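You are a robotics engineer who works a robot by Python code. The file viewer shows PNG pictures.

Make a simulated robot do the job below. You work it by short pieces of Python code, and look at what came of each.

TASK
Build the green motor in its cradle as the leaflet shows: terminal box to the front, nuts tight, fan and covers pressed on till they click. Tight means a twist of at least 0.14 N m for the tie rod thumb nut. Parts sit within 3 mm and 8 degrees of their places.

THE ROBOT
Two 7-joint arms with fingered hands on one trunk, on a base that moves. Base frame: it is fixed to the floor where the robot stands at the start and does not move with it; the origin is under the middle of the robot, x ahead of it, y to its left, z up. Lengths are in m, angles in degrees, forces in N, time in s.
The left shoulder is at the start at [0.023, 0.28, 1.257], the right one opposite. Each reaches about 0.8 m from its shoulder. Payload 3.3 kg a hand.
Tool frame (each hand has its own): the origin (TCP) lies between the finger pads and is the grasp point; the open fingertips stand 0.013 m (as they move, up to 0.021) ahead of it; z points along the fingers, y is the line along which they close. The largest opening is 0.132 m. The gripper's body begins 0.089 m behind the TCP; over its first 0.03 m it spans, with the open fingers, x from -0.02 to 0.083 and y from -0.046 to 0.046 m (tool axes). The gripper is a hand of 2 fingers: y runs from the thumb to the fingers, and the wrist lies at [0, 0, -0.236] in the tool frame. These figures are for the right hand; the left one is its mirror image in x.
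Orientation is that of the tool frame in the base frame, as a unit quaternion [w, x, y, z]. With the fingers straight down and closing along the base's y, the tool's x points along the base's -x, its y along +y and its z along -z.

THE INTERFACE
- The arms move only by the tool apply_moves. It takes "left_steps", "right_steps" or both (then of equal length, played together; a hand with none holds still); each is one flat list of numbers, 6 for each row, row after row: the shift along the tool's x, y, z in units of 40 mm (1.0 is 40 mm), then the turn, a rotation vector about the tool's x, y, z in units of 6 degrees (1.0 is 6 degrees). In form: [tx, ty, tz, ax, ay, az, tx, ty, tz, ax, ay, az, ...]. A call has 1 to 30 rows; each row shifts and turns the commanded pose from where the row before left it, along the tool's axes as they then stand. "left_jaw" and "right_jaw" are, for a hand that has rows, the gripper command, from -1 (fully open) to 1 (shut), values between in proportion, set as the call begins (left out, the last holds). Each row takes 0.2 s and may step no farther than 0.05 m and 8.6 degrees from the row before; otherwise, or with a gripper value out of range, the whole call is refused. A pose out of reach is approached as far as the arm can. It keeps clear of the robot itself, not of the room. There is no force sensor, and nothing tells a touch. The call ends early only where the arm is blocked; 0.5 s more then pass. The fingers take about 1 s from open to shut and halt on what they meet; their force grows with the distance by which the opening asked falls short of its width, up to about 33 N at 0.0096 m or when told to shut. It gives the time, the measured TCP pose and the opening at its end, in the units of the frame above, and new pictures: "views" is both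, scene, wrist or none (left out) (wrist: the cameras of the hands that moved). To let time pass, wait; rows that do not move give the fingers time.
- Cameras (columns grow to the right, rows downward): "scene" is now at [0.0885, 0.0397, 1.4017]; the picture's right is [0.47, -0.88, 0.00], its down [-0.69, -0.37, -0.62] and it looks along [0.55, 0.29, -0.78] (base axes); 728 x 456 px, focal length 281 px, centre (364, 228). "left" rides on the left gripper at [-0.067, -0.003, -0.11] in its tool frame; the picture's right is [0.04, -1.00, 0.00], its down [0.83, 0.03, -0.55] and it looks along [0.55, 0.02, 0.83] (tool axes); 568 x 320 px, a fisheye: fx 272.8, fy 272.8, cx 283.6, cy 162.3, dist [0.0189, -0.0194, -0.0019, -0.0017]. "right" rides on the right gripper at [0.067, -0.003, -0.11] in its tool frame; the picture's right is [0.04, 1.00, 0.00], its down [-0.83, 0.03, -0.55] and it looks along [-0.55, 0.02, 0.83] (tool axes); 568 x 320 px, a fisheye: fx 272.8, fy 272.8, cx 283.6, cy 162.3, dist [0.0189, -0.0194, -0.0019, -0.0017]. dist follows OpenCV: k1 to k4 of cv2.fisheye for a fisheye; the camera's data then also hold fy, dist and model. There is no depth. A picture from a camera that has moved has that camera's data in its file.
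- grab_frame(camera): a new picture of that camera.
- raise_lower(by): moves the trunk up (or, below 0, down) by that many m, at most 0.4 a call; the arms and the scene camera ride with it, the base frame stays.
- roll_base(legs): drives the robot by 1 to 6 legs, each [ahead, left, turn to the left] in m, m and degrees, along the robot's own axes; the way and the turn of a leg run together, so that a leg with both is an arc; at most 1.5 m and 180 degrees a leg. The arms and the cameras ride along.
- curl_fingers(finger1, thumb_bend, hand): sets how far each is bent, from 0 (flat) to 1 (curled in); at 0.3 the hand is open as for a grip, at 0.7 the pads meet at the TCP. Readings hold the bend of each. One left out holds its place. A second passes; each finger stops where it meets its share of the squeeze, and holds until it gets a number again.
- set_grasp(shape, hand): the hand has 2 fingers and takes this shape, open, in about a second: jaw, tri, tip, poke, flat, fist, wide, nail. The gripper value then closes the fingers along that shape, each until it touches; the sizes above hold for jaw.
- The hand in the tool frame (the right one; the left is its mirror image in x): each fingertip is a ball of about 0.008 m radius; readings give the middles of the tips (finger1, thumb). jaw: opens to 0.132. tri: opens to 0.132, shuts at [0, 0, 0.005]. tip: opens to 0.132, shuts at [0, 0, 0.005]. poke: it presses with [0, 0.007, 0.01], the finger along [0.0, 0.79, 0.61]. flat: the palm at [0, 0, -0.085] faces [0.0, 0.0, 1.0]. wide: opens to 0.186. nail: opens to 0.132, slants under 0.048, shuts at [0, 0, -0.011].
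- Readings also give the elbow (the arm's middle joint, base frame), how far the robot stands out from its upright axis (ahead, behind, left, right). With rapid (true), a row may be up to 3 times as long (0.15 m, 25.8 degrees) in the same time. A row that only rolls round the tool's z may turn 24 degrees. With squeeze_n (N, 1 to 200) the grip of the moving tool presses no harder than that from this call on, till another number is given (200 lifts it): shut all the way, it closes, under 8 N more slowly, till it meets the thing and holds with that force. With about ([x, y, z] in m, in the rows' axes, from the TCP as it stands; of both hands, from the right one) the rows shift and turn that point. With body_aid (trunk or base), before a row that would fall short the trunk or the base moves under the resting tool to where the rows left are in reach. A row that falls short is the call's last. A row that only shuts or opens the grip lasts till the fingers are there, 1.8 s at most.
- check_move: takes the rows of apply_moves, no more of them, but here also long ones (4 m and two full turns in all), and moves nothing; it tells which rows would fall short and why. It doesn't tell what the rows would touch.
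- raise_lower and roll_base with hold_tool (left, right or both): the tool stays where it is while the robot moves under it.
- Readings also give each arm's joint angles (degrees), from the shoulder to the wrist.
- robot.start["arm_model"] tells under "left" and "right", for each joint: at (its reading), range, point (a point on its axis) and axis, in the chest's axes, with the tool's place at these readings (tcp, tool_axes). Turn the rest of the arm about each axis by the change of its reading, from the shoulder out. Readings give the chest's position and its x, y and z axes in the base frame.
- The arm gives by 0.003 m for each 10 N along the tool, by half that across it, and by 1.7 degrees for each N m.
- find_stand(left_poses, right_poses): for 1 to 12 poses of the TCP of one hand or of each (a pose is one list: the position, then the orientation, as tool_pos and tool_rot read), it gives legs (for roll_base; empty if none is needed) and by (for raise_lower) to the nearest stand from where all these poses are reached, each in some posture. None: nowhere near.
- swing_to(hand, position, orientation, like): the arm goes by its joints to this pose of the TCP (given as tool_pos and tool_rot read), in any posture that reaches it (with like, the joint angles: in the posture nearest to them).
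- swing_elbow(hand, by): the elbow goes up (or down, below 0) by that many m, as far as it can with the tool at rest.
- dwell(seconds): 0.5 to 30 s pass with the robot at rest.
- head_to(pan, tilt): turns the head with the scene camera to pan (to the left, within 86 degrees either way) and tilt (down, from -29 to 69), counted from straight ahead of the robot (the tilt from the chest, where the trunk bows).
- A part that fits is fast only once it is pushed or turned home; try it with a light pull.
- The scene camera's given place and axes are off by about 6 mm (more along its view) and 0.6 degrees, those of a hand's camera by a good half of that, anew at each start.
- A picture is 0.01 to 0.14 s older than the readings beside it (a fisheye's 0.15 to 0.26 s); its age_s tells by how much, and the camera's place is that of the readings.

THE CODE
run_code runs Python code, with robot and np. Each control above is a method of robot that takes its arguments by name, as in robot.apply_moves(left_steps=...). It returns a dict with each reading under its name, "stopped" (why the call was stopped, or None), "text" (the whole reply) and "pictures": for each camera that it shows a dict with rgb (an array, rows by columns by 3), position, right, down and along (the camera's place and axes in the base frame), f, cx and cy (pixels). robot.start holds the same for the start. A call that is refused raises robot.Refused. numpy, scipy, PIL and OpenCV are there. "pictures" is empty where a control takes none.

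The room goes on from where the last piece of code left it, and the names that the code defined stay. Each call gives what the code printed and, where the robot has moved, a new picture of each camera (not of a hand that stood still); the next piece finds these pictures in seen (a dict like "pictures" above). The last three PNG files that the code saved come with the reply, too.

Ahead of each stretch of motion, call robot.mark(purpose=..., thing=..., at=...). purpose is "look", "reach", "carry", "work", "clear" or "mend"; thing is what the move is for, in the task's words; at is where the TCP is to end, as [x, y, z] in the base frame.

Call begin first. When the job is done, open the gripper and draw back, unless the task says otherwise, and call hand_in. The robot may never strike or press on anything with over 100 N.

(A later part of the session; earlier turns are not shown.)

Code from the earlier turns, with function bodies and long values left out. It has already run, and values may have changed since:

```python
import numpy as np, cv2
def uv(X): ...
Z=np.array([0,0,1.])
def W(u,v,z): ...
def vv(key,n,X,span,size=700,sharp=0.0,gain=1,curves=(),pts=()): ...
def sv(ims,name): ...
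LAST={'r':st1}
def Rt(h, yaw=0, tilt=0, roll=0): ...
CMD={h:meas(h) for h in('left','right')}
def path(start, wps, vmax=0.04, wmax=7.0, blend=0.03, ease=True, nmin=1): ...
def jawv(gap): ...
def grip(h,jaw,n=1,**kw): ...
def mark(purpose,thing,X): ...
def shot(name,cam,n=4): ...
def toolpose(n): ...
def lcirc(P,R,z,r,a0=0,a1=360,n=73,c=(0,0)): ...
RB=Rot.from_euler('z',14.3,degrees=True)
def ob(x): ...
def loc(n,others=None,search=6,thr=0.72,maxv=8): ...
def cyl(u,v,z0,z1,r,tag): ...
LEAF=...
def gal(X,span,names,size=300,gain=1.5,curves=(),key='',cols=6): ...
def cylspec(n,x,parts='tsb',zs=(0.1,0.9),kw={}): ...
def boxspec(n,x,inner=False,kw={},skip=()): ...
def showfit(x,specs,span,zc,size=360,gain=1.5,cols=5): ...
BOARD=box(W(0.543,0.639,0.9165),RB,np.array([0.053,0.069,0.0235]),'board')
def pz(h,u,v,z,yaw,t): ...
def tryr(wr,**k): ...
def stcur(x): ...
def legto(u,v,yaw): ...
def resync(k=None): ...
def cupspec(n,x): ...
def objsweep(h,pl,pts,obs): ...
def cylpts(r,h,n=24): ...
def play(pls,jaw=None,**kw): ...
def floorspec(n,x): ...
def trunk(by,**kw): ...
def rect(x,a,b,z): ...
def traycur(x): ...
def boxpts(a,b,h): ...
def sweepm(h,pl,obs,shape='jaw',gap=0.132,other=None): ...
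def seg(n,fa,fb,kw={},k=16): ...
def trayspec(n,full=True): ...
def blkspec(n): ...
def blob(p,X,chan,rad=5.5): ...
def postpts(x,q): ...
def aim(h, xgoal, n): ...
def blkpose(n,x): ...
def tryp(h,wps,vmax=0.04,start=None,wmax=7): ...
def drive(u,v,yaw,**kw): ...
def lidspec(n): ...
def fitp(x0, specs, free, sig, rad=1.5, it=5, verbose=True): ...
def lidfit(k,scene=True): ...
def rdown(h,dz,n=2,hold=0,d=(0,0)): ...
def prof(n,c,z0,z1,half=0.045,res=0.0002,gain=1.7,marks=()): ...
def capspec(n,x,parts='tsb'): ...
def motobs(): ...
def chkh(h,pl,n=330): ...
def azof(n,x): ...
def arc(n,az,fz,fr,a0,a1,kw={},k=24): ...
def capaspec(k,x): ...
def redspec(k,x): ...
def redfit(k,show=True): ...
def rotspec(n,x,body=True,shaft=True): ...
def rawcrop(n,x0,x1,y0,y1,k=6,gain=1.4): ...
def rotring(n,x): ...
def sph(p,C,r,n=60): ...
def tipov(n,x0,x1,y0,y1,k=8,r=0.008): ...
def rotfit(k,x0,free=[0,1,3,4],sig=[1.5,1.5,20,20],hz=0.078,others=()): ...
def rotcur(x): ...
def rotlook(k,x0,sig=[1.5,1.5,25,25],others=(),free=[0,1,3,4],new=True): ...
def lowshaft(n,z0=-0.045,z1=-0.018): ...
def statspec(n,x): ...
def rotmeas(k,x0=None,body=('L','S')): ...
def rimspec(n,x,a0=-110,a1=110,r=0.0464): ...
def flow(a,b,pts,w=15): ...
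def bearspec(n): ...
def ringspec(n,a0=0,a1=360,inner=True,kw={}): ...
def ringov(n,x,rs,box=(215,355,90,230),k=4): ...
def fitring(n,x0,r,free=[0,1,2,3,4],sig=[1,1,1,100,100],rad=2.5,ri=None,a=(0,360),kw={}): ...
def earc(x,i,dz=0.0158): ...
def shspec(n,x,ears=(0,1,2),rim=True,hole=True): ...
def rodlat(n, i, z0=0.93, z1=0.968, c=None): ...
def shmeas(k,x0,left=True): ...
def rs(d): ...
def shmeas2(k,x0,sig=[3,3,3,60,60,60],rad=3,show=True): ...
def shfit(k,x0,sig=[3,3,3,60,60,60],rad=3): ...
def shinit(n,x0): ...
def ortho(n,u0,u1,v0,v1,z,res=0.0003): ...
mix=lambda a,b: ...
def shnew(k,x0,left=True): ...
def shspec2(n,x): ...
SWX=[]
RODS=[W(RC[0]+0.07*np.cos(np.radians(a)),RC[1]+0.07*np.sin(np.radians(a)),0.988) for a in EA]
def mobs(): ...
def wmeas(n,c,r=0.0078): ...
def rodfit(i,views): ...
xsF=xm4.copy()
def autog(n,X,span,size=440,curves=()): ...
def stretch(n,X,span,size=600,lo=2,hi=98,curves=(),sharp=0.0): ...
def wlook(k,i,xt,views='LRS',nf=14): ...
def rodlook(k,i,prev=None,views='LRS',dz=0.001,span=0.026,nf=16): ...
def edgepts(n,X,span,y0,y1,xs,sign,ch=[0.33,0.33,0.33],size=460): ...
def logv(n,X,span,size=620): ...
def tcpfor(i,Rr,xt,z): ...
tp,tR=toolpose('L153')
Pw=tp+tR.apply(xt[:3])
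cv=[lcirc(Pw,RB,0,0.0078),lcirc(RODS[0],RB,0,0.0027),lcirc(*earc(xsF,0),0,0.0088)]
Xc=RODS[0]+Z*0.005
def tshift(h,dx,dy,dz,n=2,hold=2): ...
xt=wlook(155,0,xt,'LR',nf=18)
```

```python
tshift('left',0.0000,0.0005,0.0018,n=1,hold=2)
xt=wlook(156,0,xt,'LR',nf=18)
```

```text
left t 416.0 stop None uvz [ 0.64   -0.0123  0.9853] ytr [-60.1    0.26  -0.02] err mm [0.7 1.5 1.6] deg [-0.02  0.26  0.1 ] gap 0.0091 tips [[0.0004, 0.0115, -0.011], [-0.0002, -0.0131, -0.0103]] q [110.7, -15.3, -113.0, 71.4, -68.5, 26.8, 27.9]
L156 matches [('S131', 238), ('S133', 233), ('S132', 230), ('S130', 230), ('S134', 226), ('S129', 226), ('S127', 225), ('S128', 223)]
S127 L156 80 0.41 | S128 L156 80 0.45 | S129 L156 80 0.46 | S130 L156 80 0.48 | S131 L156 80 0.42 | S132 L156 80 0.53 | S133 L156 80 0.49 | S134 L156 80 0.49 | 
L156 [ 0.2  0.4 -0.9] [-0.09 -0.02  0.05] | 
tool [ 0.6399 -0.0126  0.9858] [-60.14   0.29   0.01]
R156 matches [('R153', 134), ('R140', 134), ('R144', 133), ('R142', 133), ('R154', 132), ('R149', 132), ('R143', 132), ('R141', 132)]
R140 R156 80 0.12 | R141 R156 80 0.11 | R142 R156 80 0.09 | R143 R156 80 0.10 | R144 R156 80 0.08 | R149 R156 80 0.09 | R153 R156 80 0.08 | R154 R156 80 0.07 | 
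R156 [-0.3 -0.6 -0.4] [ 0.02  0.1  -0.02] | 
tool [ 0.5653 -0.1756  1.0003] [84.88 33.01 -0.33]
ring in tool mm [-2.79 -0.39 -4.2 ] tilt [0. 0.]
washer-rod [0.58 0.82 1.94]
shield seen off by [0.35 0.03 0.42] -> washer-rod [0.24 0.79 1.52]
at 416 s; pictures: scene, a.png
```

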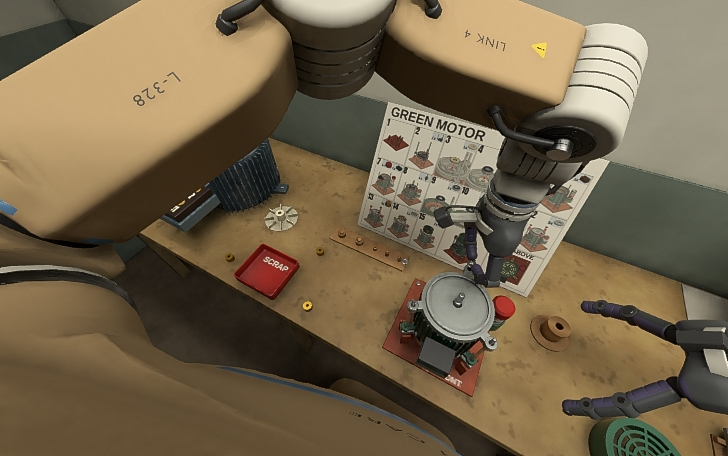

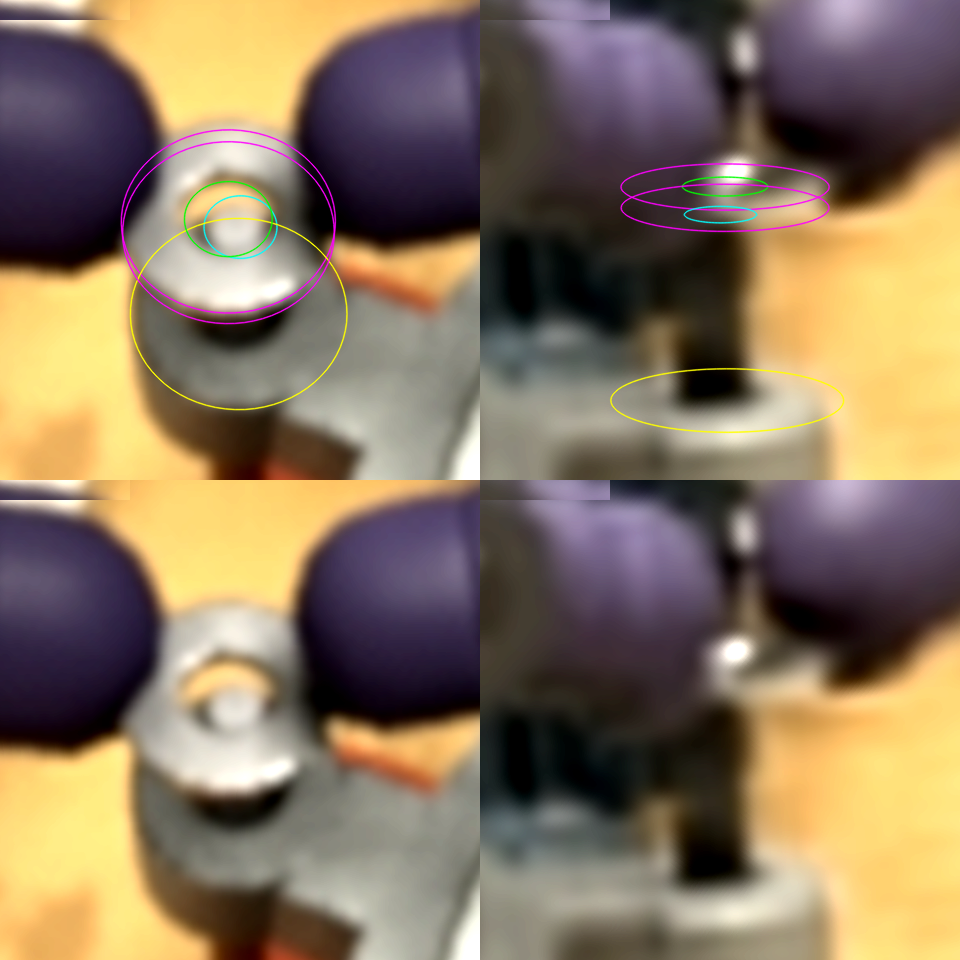

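```python
print(LAST['r']['t'],uv(CMD['left'][0]))
assert abs(CMD['left'][0][2]-0.9837)<0.0006
p,R_=CMD['left']; D=R_.apply([0,0.0006,0]); D[2]=0
play({'left':[(p+D-Z*0.0004,R_),(p+D-Z*0.0016,R_),(p+D-Z*0.003,R_),(p+D-Z*0.003,R_),(p+D-Z*0.003,R_)]})
xt2=wlook(157,0,xt,'LR',nf=16)
```

```text
416.0 [ 0.6393 -0.0138  0.9837]
left t 417.5 stop None uvz [ 0.639  -0.0125  0.9814] ytr [-60.1    0.26  -0.02] err mm [0.2 1.6 0.7] deg [-0.02  0.26  0.1 ] gap 0.0069 tips [[0.0001, 0.0087, -0.0131], [-0.0002, -0.0097, -0.0135]] q [110.2, -15.2, -113.1, 71.7, -68.3, 26.3, 28.1]
L157 matches [('S133', 245), ('S132', 245), ('S131', 244), ('S130', 244), ('S129', 244), ('S134', 240), ('S127', 240), ('S128', 239)]
S127 L157 80 0.44 | S128 L157 80 0.46 | S129 L157 80 0.55 | S130 L157 80 0.52 | S131 L157 80 0.44 | S132 L157 80 0.48 | S133 L157 80 0.43 | S134 L157 80 0.55 | 
L157 [ 0.2 -0.  -0.9] [-0.07 -0.02  0.05] | 
tool [ 0.6391 -0.0126  0.9825] [-60.15   0.28   0.  ]
R157 matches [('R153', 135), ('R149', 134), ('R142', 134), ('R141', 134), ('R140', 134), ('R156', 133), ('R144', 133), ('R143', 133)]
R140 R157 80 0.11 | R141 R157 80 0.12 | R142 R157 80 0.09 | R143 R157 80 0.08 | R144 R157 80 0.09 | R149 R157 80 0.10 | R153 R157 80 0.08 | R156 R157 80 0.07 | 
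R157 [-0.3 -0.6 -0.5] [ 0.02  0.1  -0.  ] | 
tool [ 0.5653 -0.1757  1.0004] [84.87 33.01 -0.35]
ring in tool mm [-1.97 -0.83 -4.2 ] tilt [0. 0.]
washer-rod [ 0.55  0.33 -1.35]
shield seen off by [0.21 0.01 0.42] -> washer-rod [ 0.34  0.32 -1.77]
at 418 s; pictures: scene, left, a.png
```

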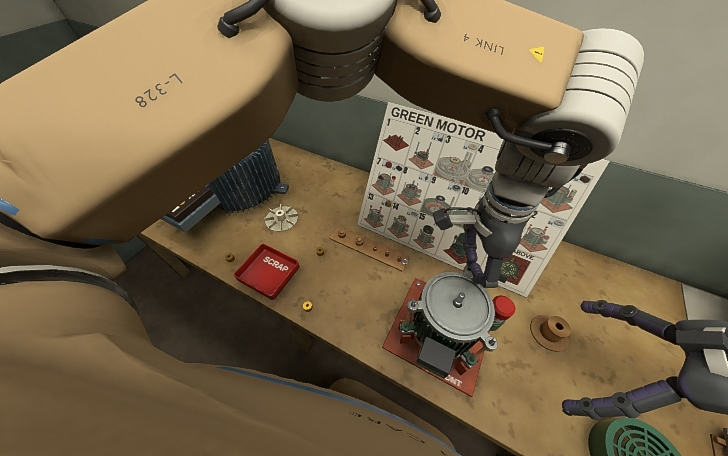

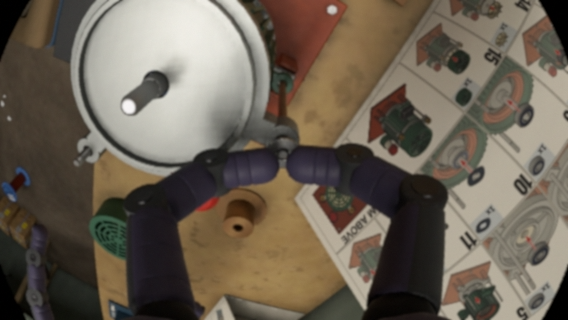

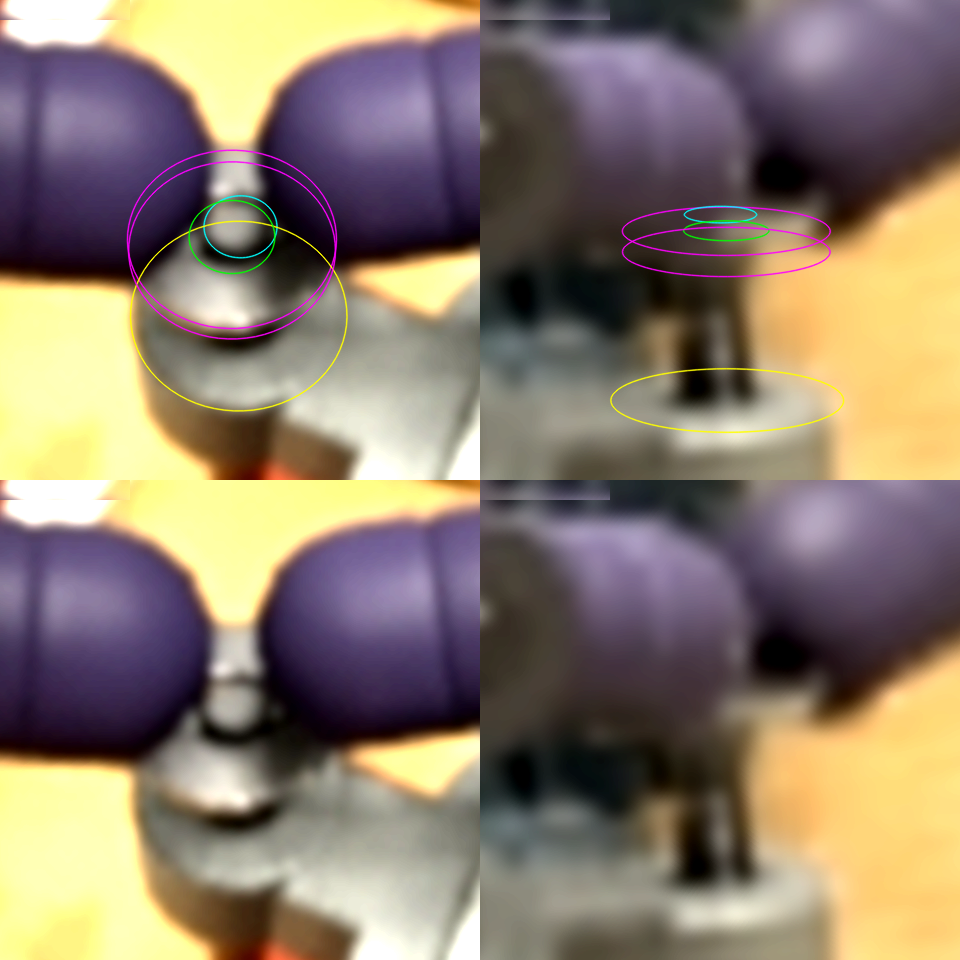

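```python
shot('L158','left',24); loc('L158'); shot('R158','right',24); loc('R158')
Xc=RODS[0]
r1=np.hstack([stretch(n,Xc,0.026,440,1,99.5,sharp=1.0) for n in('L156','L157','L158','L148')][:3]+[stretch('L148',RODS[1],0.026,440,1,99.5,sharp=1.0)])
r2=np.hstack([stretch(n,Xc,0.03,440,1,99.5,sharp=1.0) for n in('R155','R156','R157','R158')])
sv([np.vstack([r1,r2])],'a.png')
```

```text
L158 matches [('S131', 246), ('S132', 245), ('S133', 244), ('S129', 244), ('S128', 244), ('S127', 244), ('S134', 243), ('S130', 243)]
S127 L158 80 0.41 | S128 L158 80 0.49 | S129 L158 80 0.46 | S130 L158 80 0.43 | S131 L158 80 0.41 | S132 L158 80 0.50 | S133 L158 80 0.48 | S134 L158 80 0.51 | 
L158 [ 0.4 -0.  -0.9] [-0.08 -0.05  0.07] | 
tool [ 0.6393 -0.0125  0.9825] [-60.18   0.28  -0.01]
R158 matches [('R157', 136), ('R153', 135), ('R140', 135), ('R149', 134), ('R142', 134), ('R144', 133), ('R143', 133), ('R156', 132)]
R140 R158 80 0.12 | R142 R158 80 0.09 | R143 R158 80 0.08 | R144 R158 80 0.09 | R149 R158 80 0.09 | R153 R158 80 0.07 | R156 R158 80 0.07 | R157 R158 80 0.05 | 
R158 [-0.2 -0.5 -0.5] [ 0.02  0.1  -0.  ] | 
tool [ 0.5653 -0.1756  1.0004] [84.87 33.01 -0.34]
at 418 s; pictures: a.png
```

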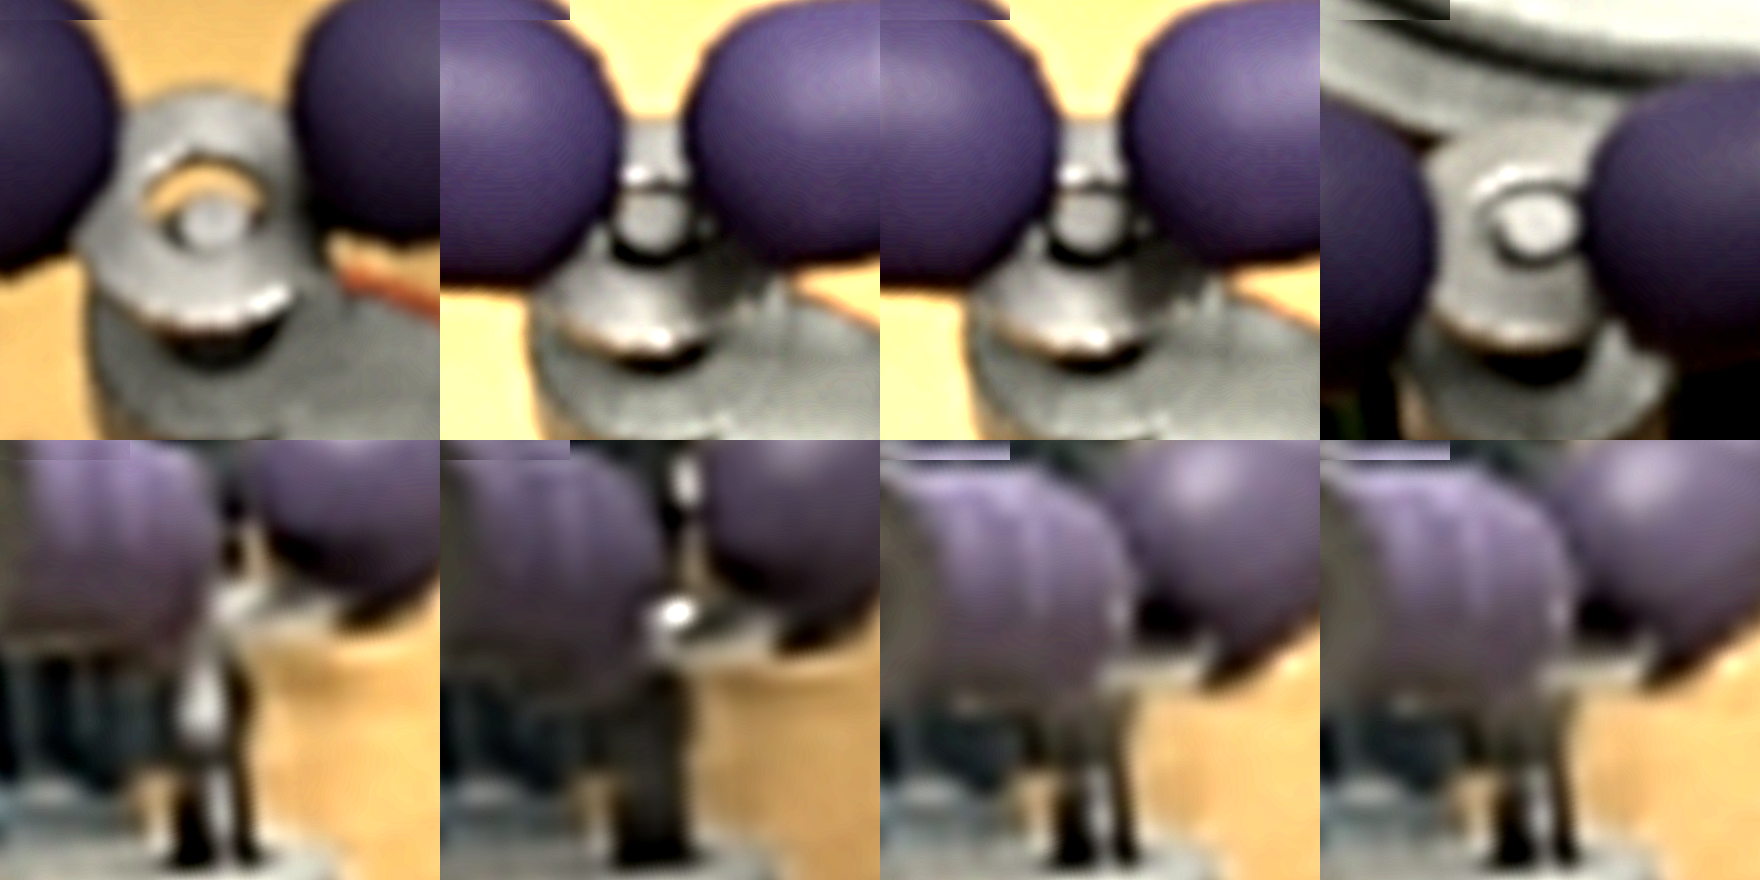

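```python
p,R_=CMD['left']
play({'left':[(p,R_),(p,R_),(p-Z*0.001,R_),(p-Z*0.002,R_),(p-Z*0.003,R_),(p-Z*0.003,R_),(p-Z*0.003,R_)]},{'left':jawv(0.0085)})
shot('L159','left',18); loc('L159'); shot('R159','right',18); loc('R159')
r1=np.hstack([stretch(n,Xc,0.03,440,1,99.5,sharp=1.0) for n in('L158','L159')]+[stretch(n,Xc,0.03,440,1,99.5,sharp=1.0) for n in('R158','R159')])
sv([r1],'a.png')
```

```text
left t 419.6 stop None uvz [ 0.639  -0.0131  0.978 ] ytr [-60.1    0.26  -0.02] err mm [0.1 0.9 0.3] deg [-0.02  0.26  0.1 ] gap 0.0078 tips [[-0.0001, 0.0121, -0.011], [-0.0007, -0.0118, -0.0105]] q [109.8, -15.3, -113.3, 71.5, -68.1, 26.0, 28.1]
L159 matches [('S130', 257), ('S131', 255), ('S128', 251), ('S132', 250), ('S127', 250), ('S133', 249), ('S129', 247), ('S134', 245)]
S127 L159 80 0.48 | S128 L159 80 0.51 | S129 L159 80 0.42 | S130 L159 80 0.49 | S131 L159 80 0.45 | S132 L159 80 0.57 | S133 L159 80 0.49 | S134 L159 80 0.49 | 
L159 [ 0.6 -0.1 -1. ] [-0.08  0.03  0.03] | 
tool [ 0.6392 -0.0128  0.9787] [-60.17   0.28  -0.01]
R159 matches [('R157', 135), ('R153', 135), ('R158', 133), ('R144', 133), ('R142', 133), ('R141', 133), ('R140', 133), ('R139', 133)]
R139 R159 80 0.12 | R140 R159 80 0.10 | R141 R159 80 0.11 | R142 R159 80 0.10 | R144 R159 80 0.09 | R153 R159 80 0.09 | R157 R159 80 0.07 | R158 R159 80 0.06 | 
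R159 [-0.2 -0.6 -0.5] [ 0.03  0.1  -0.01] | 
tool [ 0.5653 -0.1756  1.0004] [84.87 33.01 -0.34]
at 420 s; pictures: scene, left, a.png
```

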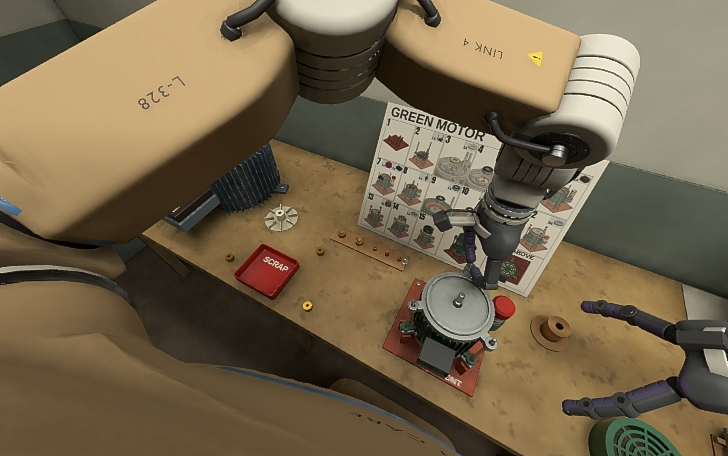

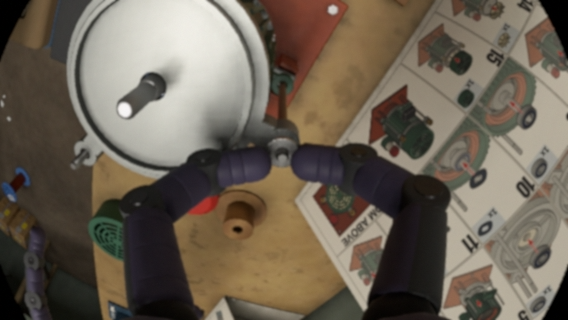

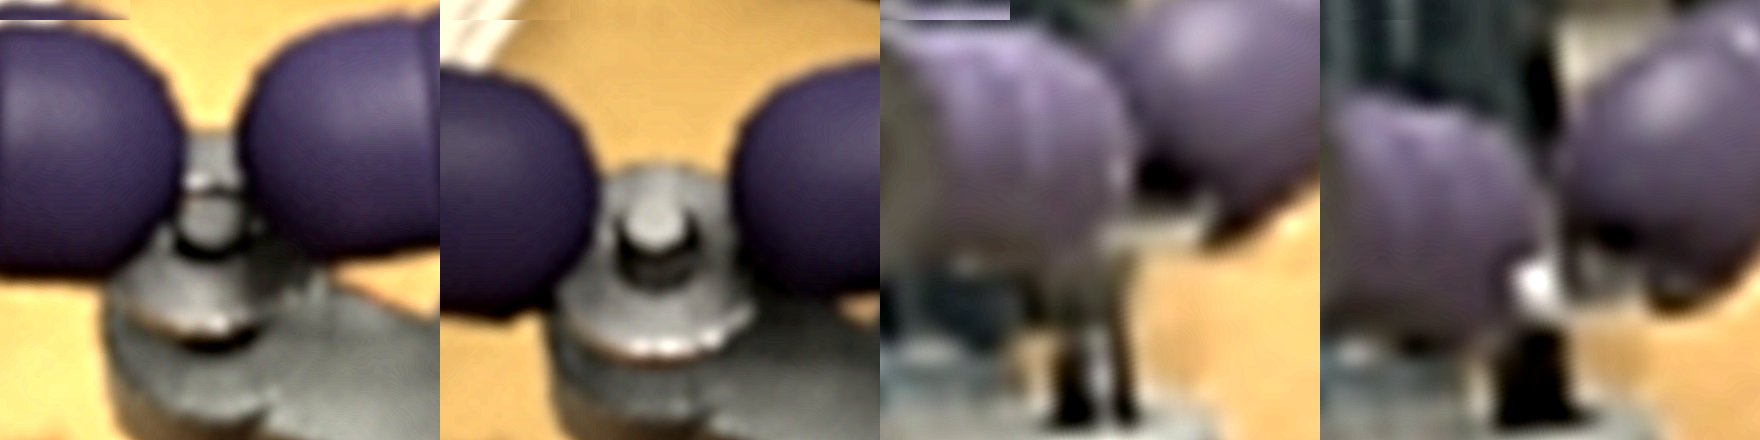

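```python
rdown('left',0.0038,n=2,hold=1)
mark('clear','second steel washer',CMD['left'][0]+Z*0.035)
grip('left',jawv(0.020),3)
shot('L160','left',14); loc('L160'); shot('R160','right',14); loc('R160')
cv=[lcirc(RODS[0],RB,-0.0127,0.0078),lcirc(*earc(xsF,0),0,0.0088)]
sv([stretch('L160',RODS[0]-Z*0.01,0.04,500,1,99.5,sharp=1.0),stretch('L160',RODS[0]-Z*0.01,0.04,500,1,99.5,curves=cv),stretch('R160',RODS[0]-Z*0.01,0.04,500,1,99.5,sharp=1.0)],'a.png')
```

```text
left t 420.6 stop None uvz [ 0.6395 -0.0126  0.9746] ytr [-60.1    0.26  -0.02] err mm [0.7 1.4 0.7] deg [-0.02  0.26  0.1 ] gap 0.0078 tips [[-0.0001, 0.0121, -0.011], [-0.0007, -0.0118, -0.0105]] q [109.3, -15.3, -113.5, 71.6, -67.8, 25.5, 28.1]
left t 421.9 stop None uvz [ 0.6392 -0.0127  0.9744] ytr [-60.1    0.26  -0.02] err mm [0.3 1.4 0.5] deg [-0.02  0.26  0.1 ] gap 0.019 tips [[-0.001, 0.0184, -0.0114], [0.0004, -0.019, -0.0108]] q [109.3, -15.3, -113.5, 71.6, -67.9, 25.5, 28.2]
L160 matches [('S130', 270), ('S131', 269), ('S132', 265), ('S133', 264), ('S129', 262), ('S128', 261), ('S127', 261), ('S134', 260)]
S127 L160 80 0.45 | S128 L160 80 0.48 | S129 L160 80 0.52 | S130 L160 80 0.56 | S131 L160 80 0.53 | S132 L160 80 0.60 | S133 L160 80 0.57 | S134 L160 80 0.53 | 
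L160 [ 0.6 -0.2 -1.7] [-0.01 -0.03  0.06] | 
tool [ 0.6392 -0.0122  0.9754] [-60.17   0.29  -0.02]
R160 matches [('R157', 134), ('R144', 134), ('R158', 133), ('R142', 133), ('R140', 133), ('R159', 132), ('R156', 132), ('R153', 132)]
R140 R160 80 0.10 | R142 R160 80 0.10 | R144 R160 80 0.09 | R153 R160 80 0.07 | R156 R160 80 0.06 | R157 R160 80 0.08 | R158 R160 80 0.07 | R159 R160 80 0.06 | 
R160 [-0.2 -0.5 -0.5] [ 0.03  0.1  -0.01] | 
tool [ 0.5653 -0.1756  1.0004] [84.88 33.   -0.33]
at 422 s; pictures: scene, left, a.png
```

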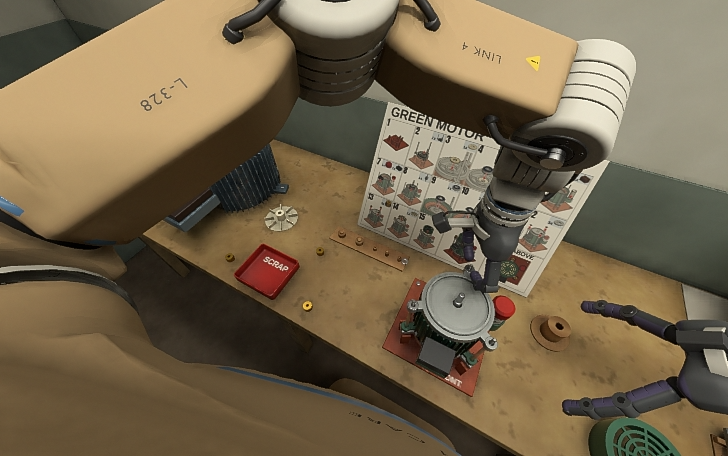

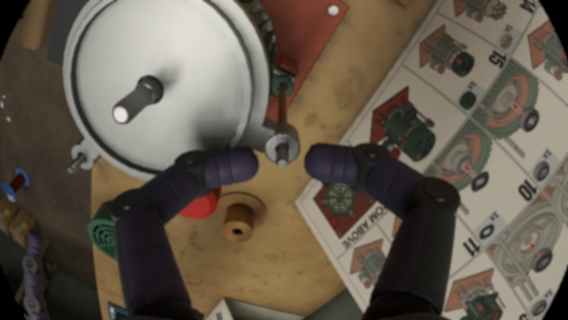

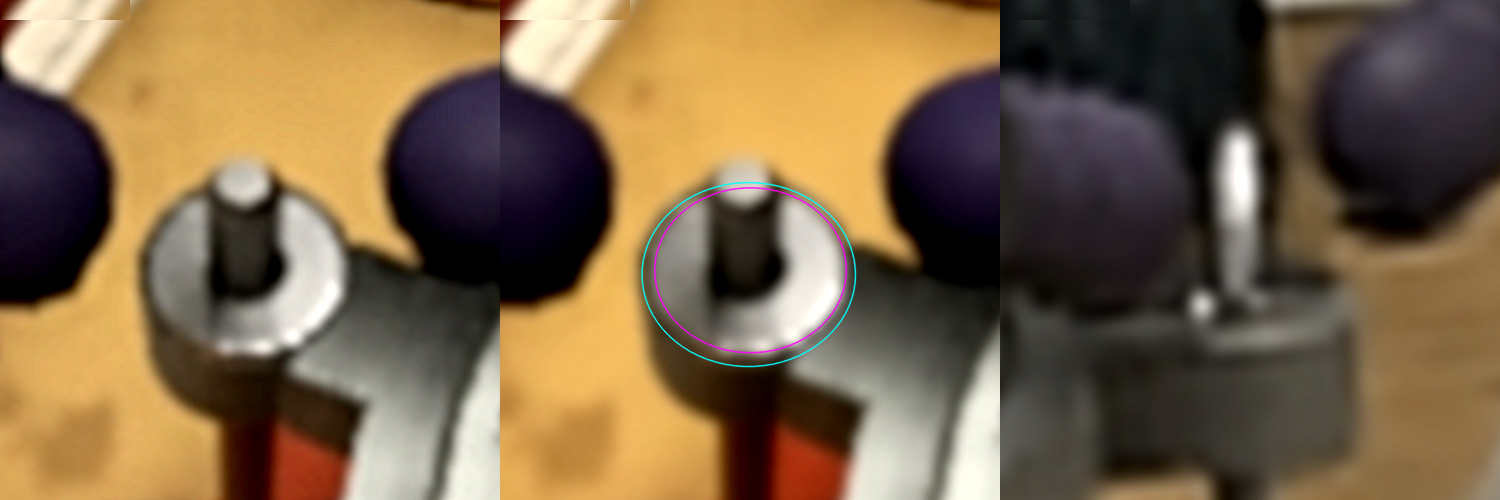

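```python
p0,R0=CMD['left']
def trial(dv,pts,du=0):
    pp=path((p0,R0),[(p0+Z*0.04,R0)]+[(P_0+W(du,dv,0),Rr_) for P_0,Rr_ in pts],vmax=0.045,wmax=8.5,blend=0.0,ease=False)
    return chkh('left',pp,170)
for dv in (0.025,0.04,0.055):
    print('dv',dv)
    a=RODS[2].copy()
    trial(dv,[(a+Z*0.04,Rt('left',-130,0)),(a-Z*0.014,Rt('left',-130,0))])
    trial(dv,[(a+Z*0.04,Rt('left',0,0)),(a+Z*0.02,Rt('left',40,0)),(a+Z*0.01,Rt('left',-100,0)),(a+Z*0.005,Rt('left',-240,0))])
    trial(dv,[(W(0.55,0.25,1.0),Rt('left',-60,0)),(W(0.5057,0.4847,0.90),Rt('left',-60,0)),(W(0.5057,0.4847,0.835),Rt('left',-60,0))])
    trial(dv,[(W(0.55,0.25,1.0),Rt('left',-60,0)),(W(0.6636,0.4562,0.90),Rt('left',-60,0)),(W(0.6636,0.4562,0.842),Rt('left',-60,0))])
```

```text
dv 0.025
11 left hand would fall short: row 8, 9, 10 (row 8: the arm would meet the robot's body; short by 0.005 m and 3.0 degrees; the last pose is in reach with the trunk moved by 
46 left hand would fall short: row 5, 6, 7, 8, 9, 10, 11, 12, 13, 14, 15, 16, 17, 18, 19, 20, 21, 22, 23, 24, 25, 26, 27, 28, 29, 30 (row 5: the arm would meet the robot's b
15 every row is in reach
15 every row is in reach
dv 0.04
11 every row is in reach
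46 every row is in reach
16 every row is in reach
15 every row is in reach
dv 0.055
11 every row is in reach
46 every row is in reach
16 every row is in reach
16 every row is in reach
at 422 s; pictures: scene
```

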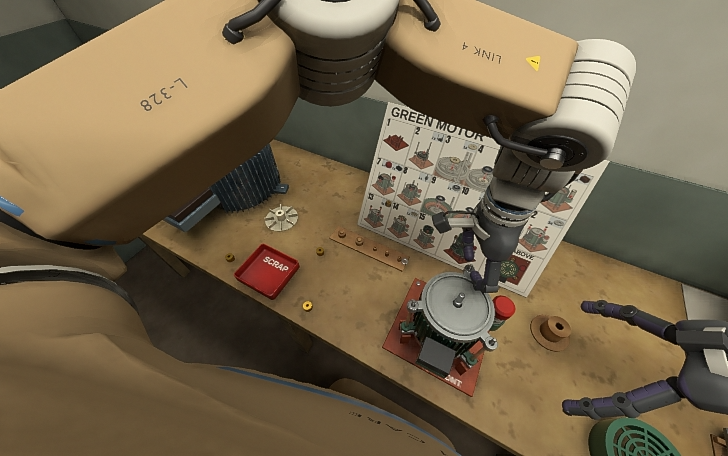

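```python
p0,R0=CMD['left']
pl=path(CMD['left'],[(p0+Z*0.045,R0)],vmax=0.02)
play({'left':pl})
mark('reach','third steel washer',W(0.6906,0.1129,0.823))
drive(0.2545,-0.060,0.2,hold_tool='both')
```

```text
left t 423.1 stop None uvz [ 0.6376 -0.0126  1.0208] ytr [-60.1    0.26  -0.02] err mm [-1.3  1.5  1.9] deg [-0.02  0.26  0.1 ] gap 0.0193 tips [[-0.001, 0.0184, -0.0114], [0.0004, -0.019, -0.0108]] q [115.0, -14.8, -110.4, 71.5, -71.4, 30.3, 27.0]
[[-0.0002168064453924697, -0.05249758304213597, 0.0]] None [ 0.253  -0.0601  0.    ] 0.09999999999999964 [0.2687, 0.0031, 1.2542]
left [ 0.638  -0.0125  1.0188] [-59.95   0.15  -0.06] [114.8, -3.4, -108.6, 84.6, -71.9, 25.4, 28.1]
right [ 0.5664 -0.1772  0.9995] [84.82 33.01 -0.34] [107.6, 45.0, -111.8, 131.2, -42.0, 2.5, 1.1]
at 425 s; pictures: scene, left
```

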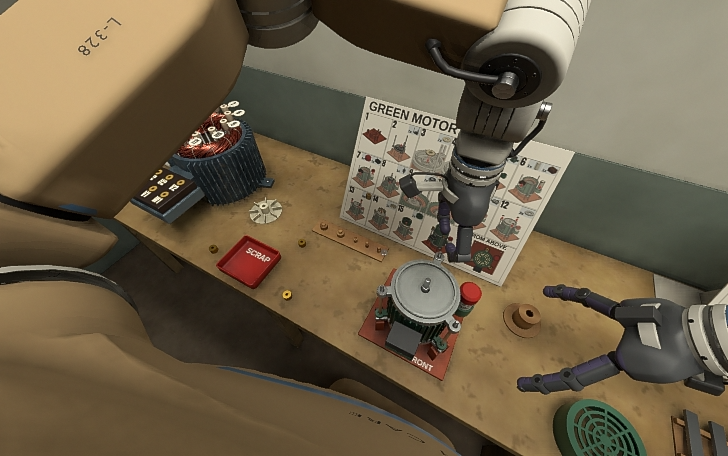

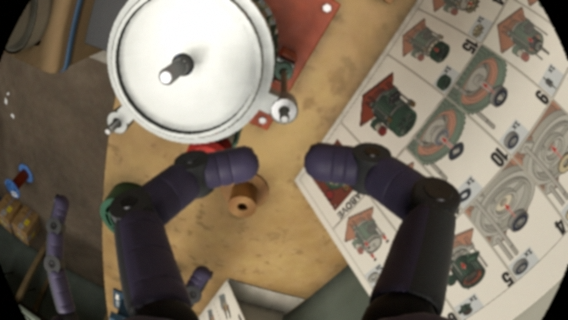

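```python
shot('S161','scene',10); loc('S161'); shot('L161','left',10); loc('L161'); shot('R161','right',10); loc('R161')
# refit third washer and the empty peg from the closest views
x3=fitp(SWX[2],[(n,lambda x:lcirc(*ob(x),0,x[6],150,420,40),{}) for n in('L150','L151','L152')]+[('L134',lambda x:lcirc(*ob(x),0,x[6],0,360,40),{})],[0,1],[2,2],rad=2.5)
sv([gal(ob(x3)[0],0.045,['L134','L150','L151','L152'],size=400,gain=1.3,curves=[lcirc(*ob(x3),0,0.0078),lcirc(W(0.6863,0.1252,0.8365),RB,0,0.0042)],cols=4)],'a.png')
Rw=Rt('left',-80,0); p0,R0=CMD['left']; c=x3[:2]
wps=[(W(0.665,0.10,1.01),Rt('left',-72,0)),(W(c[0]-0.008,c[1]+0.004,0.92),Rw),(W(c[0],c[1],0.875),Rw),(W(c[0],c[1],0.843),Rw)]
pl=path(CMD['left'],wps,vmax=0.025,wmax=7,blend=0.025)
PEG=cyl(0.6863,0.1252,0.825,0.841,0.0043,'peg')
chkh('left',pl); sweepm('left',pl+[(W(c[0],c[1],0.823),Rw)],mobs()+[LEAF,BOARD,PEG],'nail',0.020)
```

```text
S161 matches [('S77', 866), ('S135', 860), ('S139', 858), ('S144', 854), ('S141', 852), ('S122', 851), ('S140', 850), ('S143', 844)]
S77 S161 80 0.34 | S122 S161 80 0.26 | S135 S161 80 0.24 | S139 S161 80 0.26 | S140 S161 80 0.27 | S141 S161 80 0.31 | S143 S161 80 0.30 | S144 S161 80 0.21 | 
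S161 [-0.3 -0.1 -0. ] [-0.02 -0.01  0.  ] | 
L161 matches [('L153', 192), ('L155', 172), ('L156', 167), ('L160', 165), ('L159', 165), ('L158', 162), ('L157', 159), ('R131', 155)]
R131 L161 80 0.43 | L153 L161 80 0.32 | L155 L161 80 0.25 | L156 L161 80 0.22 | L157 L161 80 0.23 | L158 L161 80 0.25 | L159 L161 80 0.29 | L160 L161 80 0.21 | 
L161 [ 0.2  0.3 -2. ] [-0.16 -0.04  0.16] | 
tool [ 0.6383 -0.0135  1.0209] [-60.18   0.37   0.06]
R161 matches [('R144', 115), ('R146', 113), ('R157', 112), ('R160', 110), ('R149', 110), ('R148', 110), ('R158', 109), ('R141', 109)]
R141 R161 80 0.10 | R144 R161 80 0.11 | R146 R161 80 0.11 | R148 R161 80 0.09 | R149 R161 80 0.09 | R157 R161 80 0.11 | R158 R161 80 0.11 | R160 R161 80 0.12 | 
R161 [0.2 0.9 0.6] [-0.03  0.03 -0.08] | 
tool [ 0.5653 -0.1755  1.0003] [84.9  33.02 -0.29]
fit [0.6906 0.1131 0.8269] deg [0. 0. 0.] [0.0078 0.0032] sd [0.06 0.09] n [38, 36, 40, 38] med [0.12, 0.13, 0.16, -0.32]
13 every row is in reach
left clearance mm [('peg', (7.5, 'distal', 13)), ('leaflet', (8.0, 'middle', 13)), ('rod0', (33.7, 'distal', 1)), ('shaft', (36.7, 'middle', 1)), ('ring', (43.0, 'distal', 1))]
at 425 s; pictures: scene, a.png
```

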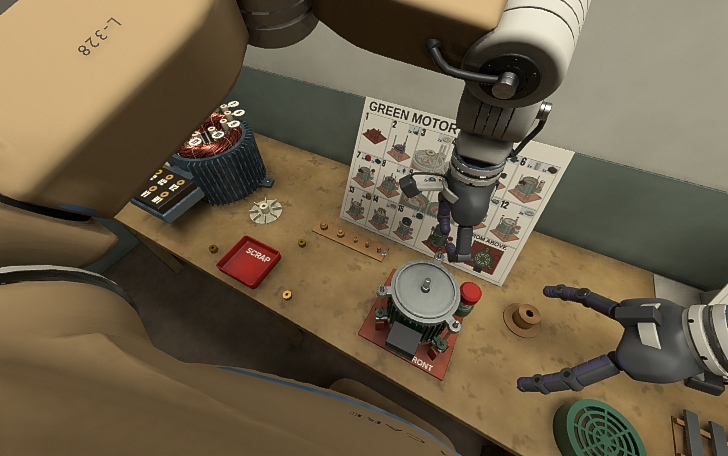

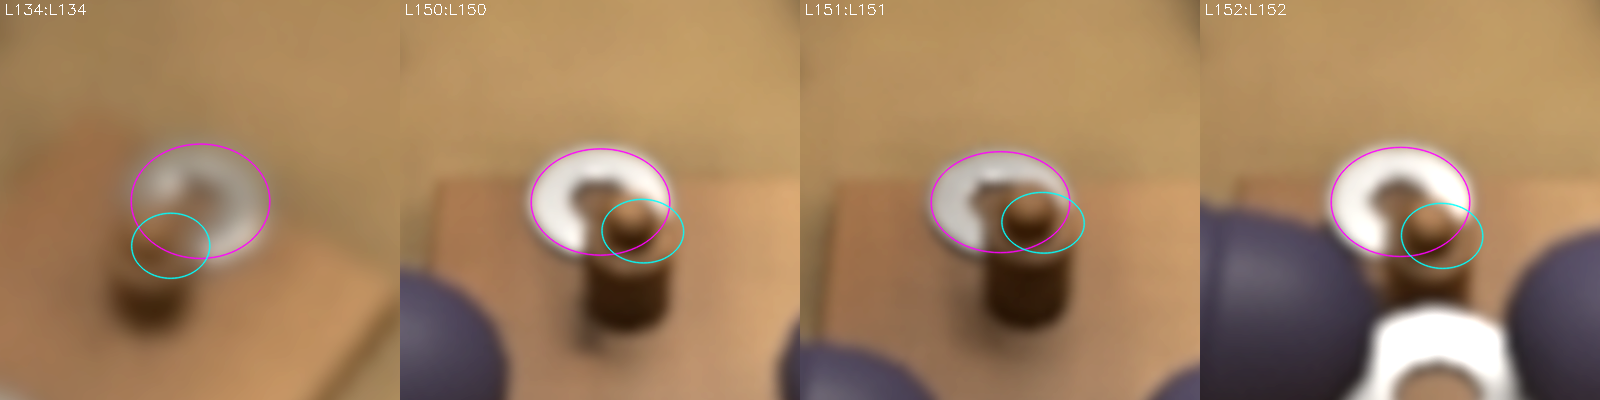

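```python
Rw=Rt('left',-85,0); SWX[2]=x3
wps=[(W(0.665,0.10,1.01),Rt('left',-74,0)),(W(c[0]-0.008,c[1]+0.004,0.92),Rw),(W(c[0],c[1],0.875),Rw),(W(c[0],c[1]-0.0005,0.840),Rw)]
pl=path(CMD['left'],wps,vmax=0.025,wmax=7,blend=0.025)
PEG=cyl(0.6877,0.1255,0.825,0.841,0.0045,'peg')
if chkh('left',pl) and sweepm('left',pl+[(W(c[0],c[1],0.823),Rw)],mobs()+[LEAF,BOARD,PEG],'nail',0.020)>5:
    play({'left':pl+[pl[-1]]*2})
    shot('L162','left',14); loc('L162')
    def wm3(n):
        x=fitp(SWX[2],[(n,lambda x:lcirc(*ob(x),0,x[6],150,420,40),{})],[0,1],[2,2],rad=2.5,verbose=False); tp,tR=toolpose(n); d=tR.inv().apply(ob(x)[0]-tp); print('washer',np.round(x[:3],4),'top in tool',np.round(d*1e3,2)); 
        sv([vv('a',n,ob(x)[0],0.05,size=600,gain=1.2,curves=[lcirc(*ob(x),0,x[6])]),vv('a',n,ob(x)[0],0.05,size=600,gain=1.2)],'a.png'); return x,d
    x,d=wm3('L162')
```

```text
14 every row is in reach
left clearance mm [('leaflet', (7.5, 'prox', 14)), ('peg', (7.5, 'distal', 14)), ('rod0', (33.7, 'distal', 1)), ('shaft', (36.6, 'middle', 1)), ('ring', (42.9, 'distal', 1))]
left t 429.0 stop None uvz [0.6909 0.1105 0.8413] ytr [-85.18  -0.16   0.03] err mm [ 0.2 -2.1  1.3] deg [ 0.03 -0.16  0.18] gap 0.0193 tips [[-0.001, 0.0184, -0.0114], [0.0004, -0.019, -0.0108]] q [93.3, 8.4, -125.6, 74.4, -56.3, 11.2, -16.7]
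L162 matches [('L96', 85), ('L95', 84), ('L104', 83), ('L107', 82), ('L97', 81), ('L92', 81), ('L88', 81), ('L85', 81)]
L85 L162 80 0.36 | L88 L162 80 0.35 | L92 L162 80 0.33 | L95 L162 80 0.34 | L96 L162 80 0.38 | L97 L162 80 0.39 | L104 L162 80 0.38 | L107 L162 80 0.39 | 
L162 [ 0.  -0.7 -0.7] [-0.03  0.03  0.14] | 
tool [0.6909 0.1108 0.8414] [-85.33  -0.1    0.08]
washer [0.6907 0.1128 0.8269] top in tool [-1.95  0.09 14.49]
at 429 s; pictures: scene, left, a.png
```

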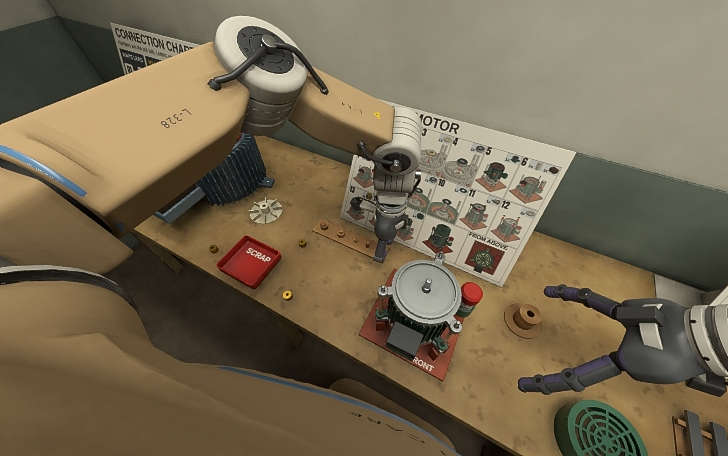

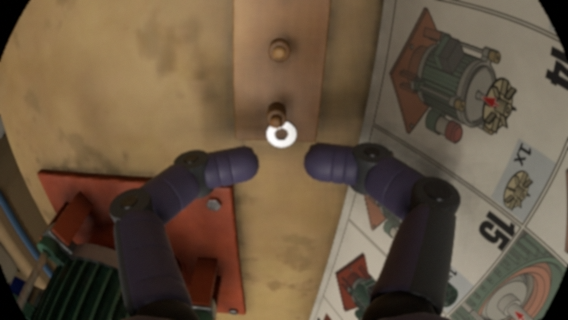

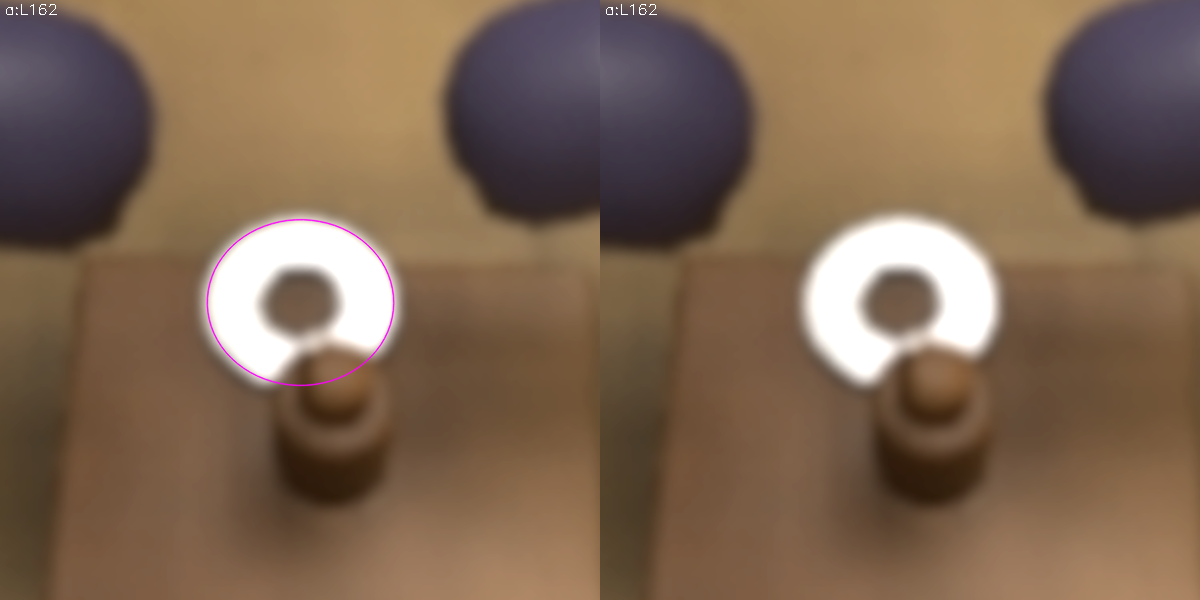

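```python
p,R_=CMD['left']; p1=p+W(-0.0002,0.0014,-0.0165)
pl=path(CMD['left'],[(p1,Rw)],vmax=0.007)
play({'left':pl+[pl[-1]]*2},{'left':jawv(0.016)})
shot('L163','left',14); loc('L163'); x,d=wm3('L163')
```

```text
left t 430.3 stop None uvz [0.6914 0.1117 0.8248] ytr [-85.18   0.     0.  ] err mm [ 1.  -2.3  1.3] deg [-0.    0.    0.18] gap 0.0153 tips [[-0.0004, 0.0162, -0.0111], [-0.0001, -0.016, -0.0107]] q [91.1, 8.0, -126.4, 72.5, -55.0, 10.5, -17.6]
L163 matches [('L162', 88), ('L95', 77), ('L92', 77), ('L89', 77), ('L88', 76), ('L104', 76), ('L107', 75), ('L98', 74)]
L88 L163 76 0.35 | L89 L163 77 0.37 | L92 L163 77 0.34 | L95 L163 77 0.32 | L98 L163 74 0.39 | L104 L163 76 0.43 | L107 L163 75 0.40 | L162 L163 80 0.19 | 
L163 [ 0.2  0.2 -0.8] [ 0.03 -0.12  0.12] | 
tool [0.691  0.1113 0.825 ] [-85.37  -0.01  -0.05]
washer [0.691  0.1128 0.8269] top in tool [-1.44 -0.13 -1.88]
at 430 s; pictures: scene, left, a.png
```

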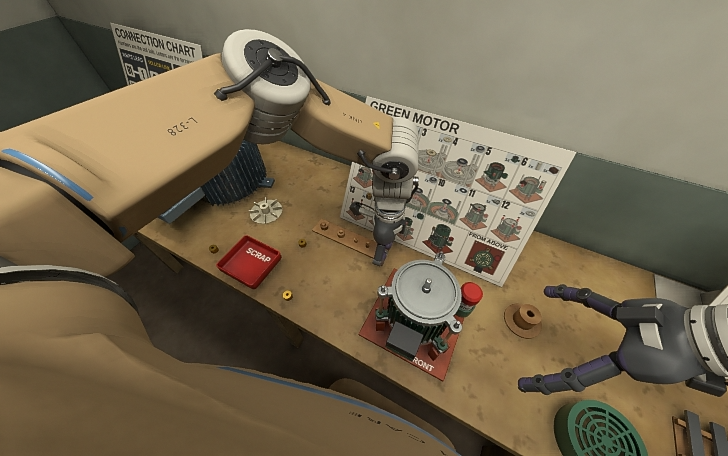

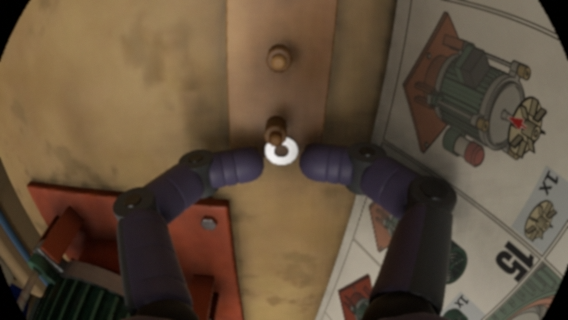

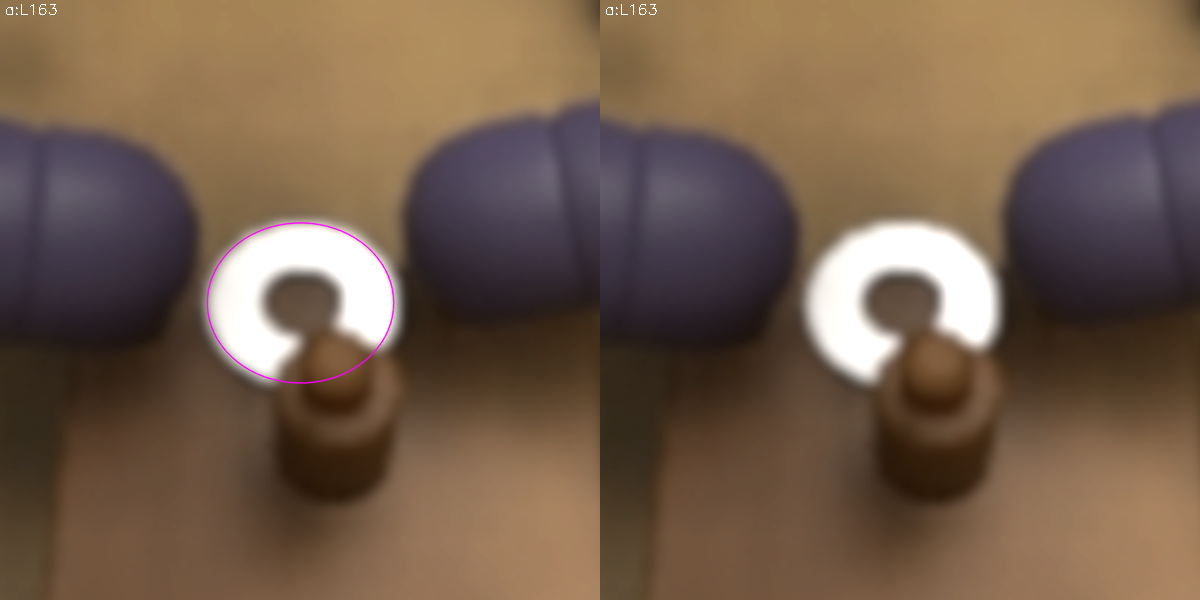

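```python
p,R_=CMD['left']; D=W(0.0,0.0016,0)
play({'left':[(p+D-Z*0.0006,R_),(p+D-Z*0.0017,R_),(p+D-Z*0.0027,R_),(p+D-Z*0.0027,R_),(p+D-Z*0.0027,R_)]})
shot('L164','left',14); loc('L164'); x,d=wm3('L164')
```

```text
left t 431.4 stop None uvz [0.692  0.1128 0.8216] ytr [-85.18  -0.16   0.03] err mm [ 1.5 -2.8  0.8] deg [ 0.03 -0.16  0.18] gap 0.0158 tips [[-0.0004, 0.0162, -0.0111], [-0.0002, -0.0154, -0.0123]] q [90.9, 8.0, -126.6, 72.0, -54.8, 10.5, -17.9]
L164 matches [('L163', 89), ('L162', 86), ('L92', 77), ('L95', 76), ('L89', 76), ('L88', 75), ('L96', 74), ('L107', 74)]
L88 L164 75 0.32 | L89 L164 76 0.36 | L92 L164 77 0.35 | L95 L164 76 0.35 | L96 L164 74 0.38 | L107 L164 74 0.42 | L162 L164 80 0.18 | L163 L164 80 0.17 | 
L164 [-0.2 -0.1 -1.3] [-0.04 -0.1   0.17] | 
tool [0.6917 0.1128 0.8233] [-85.34   0.01   0.03]
washer [0.6909 0.1128 0.8269] top in tool [-0.07  0.85 -3.65]
at 431 s; pictures: scene, a.png
```

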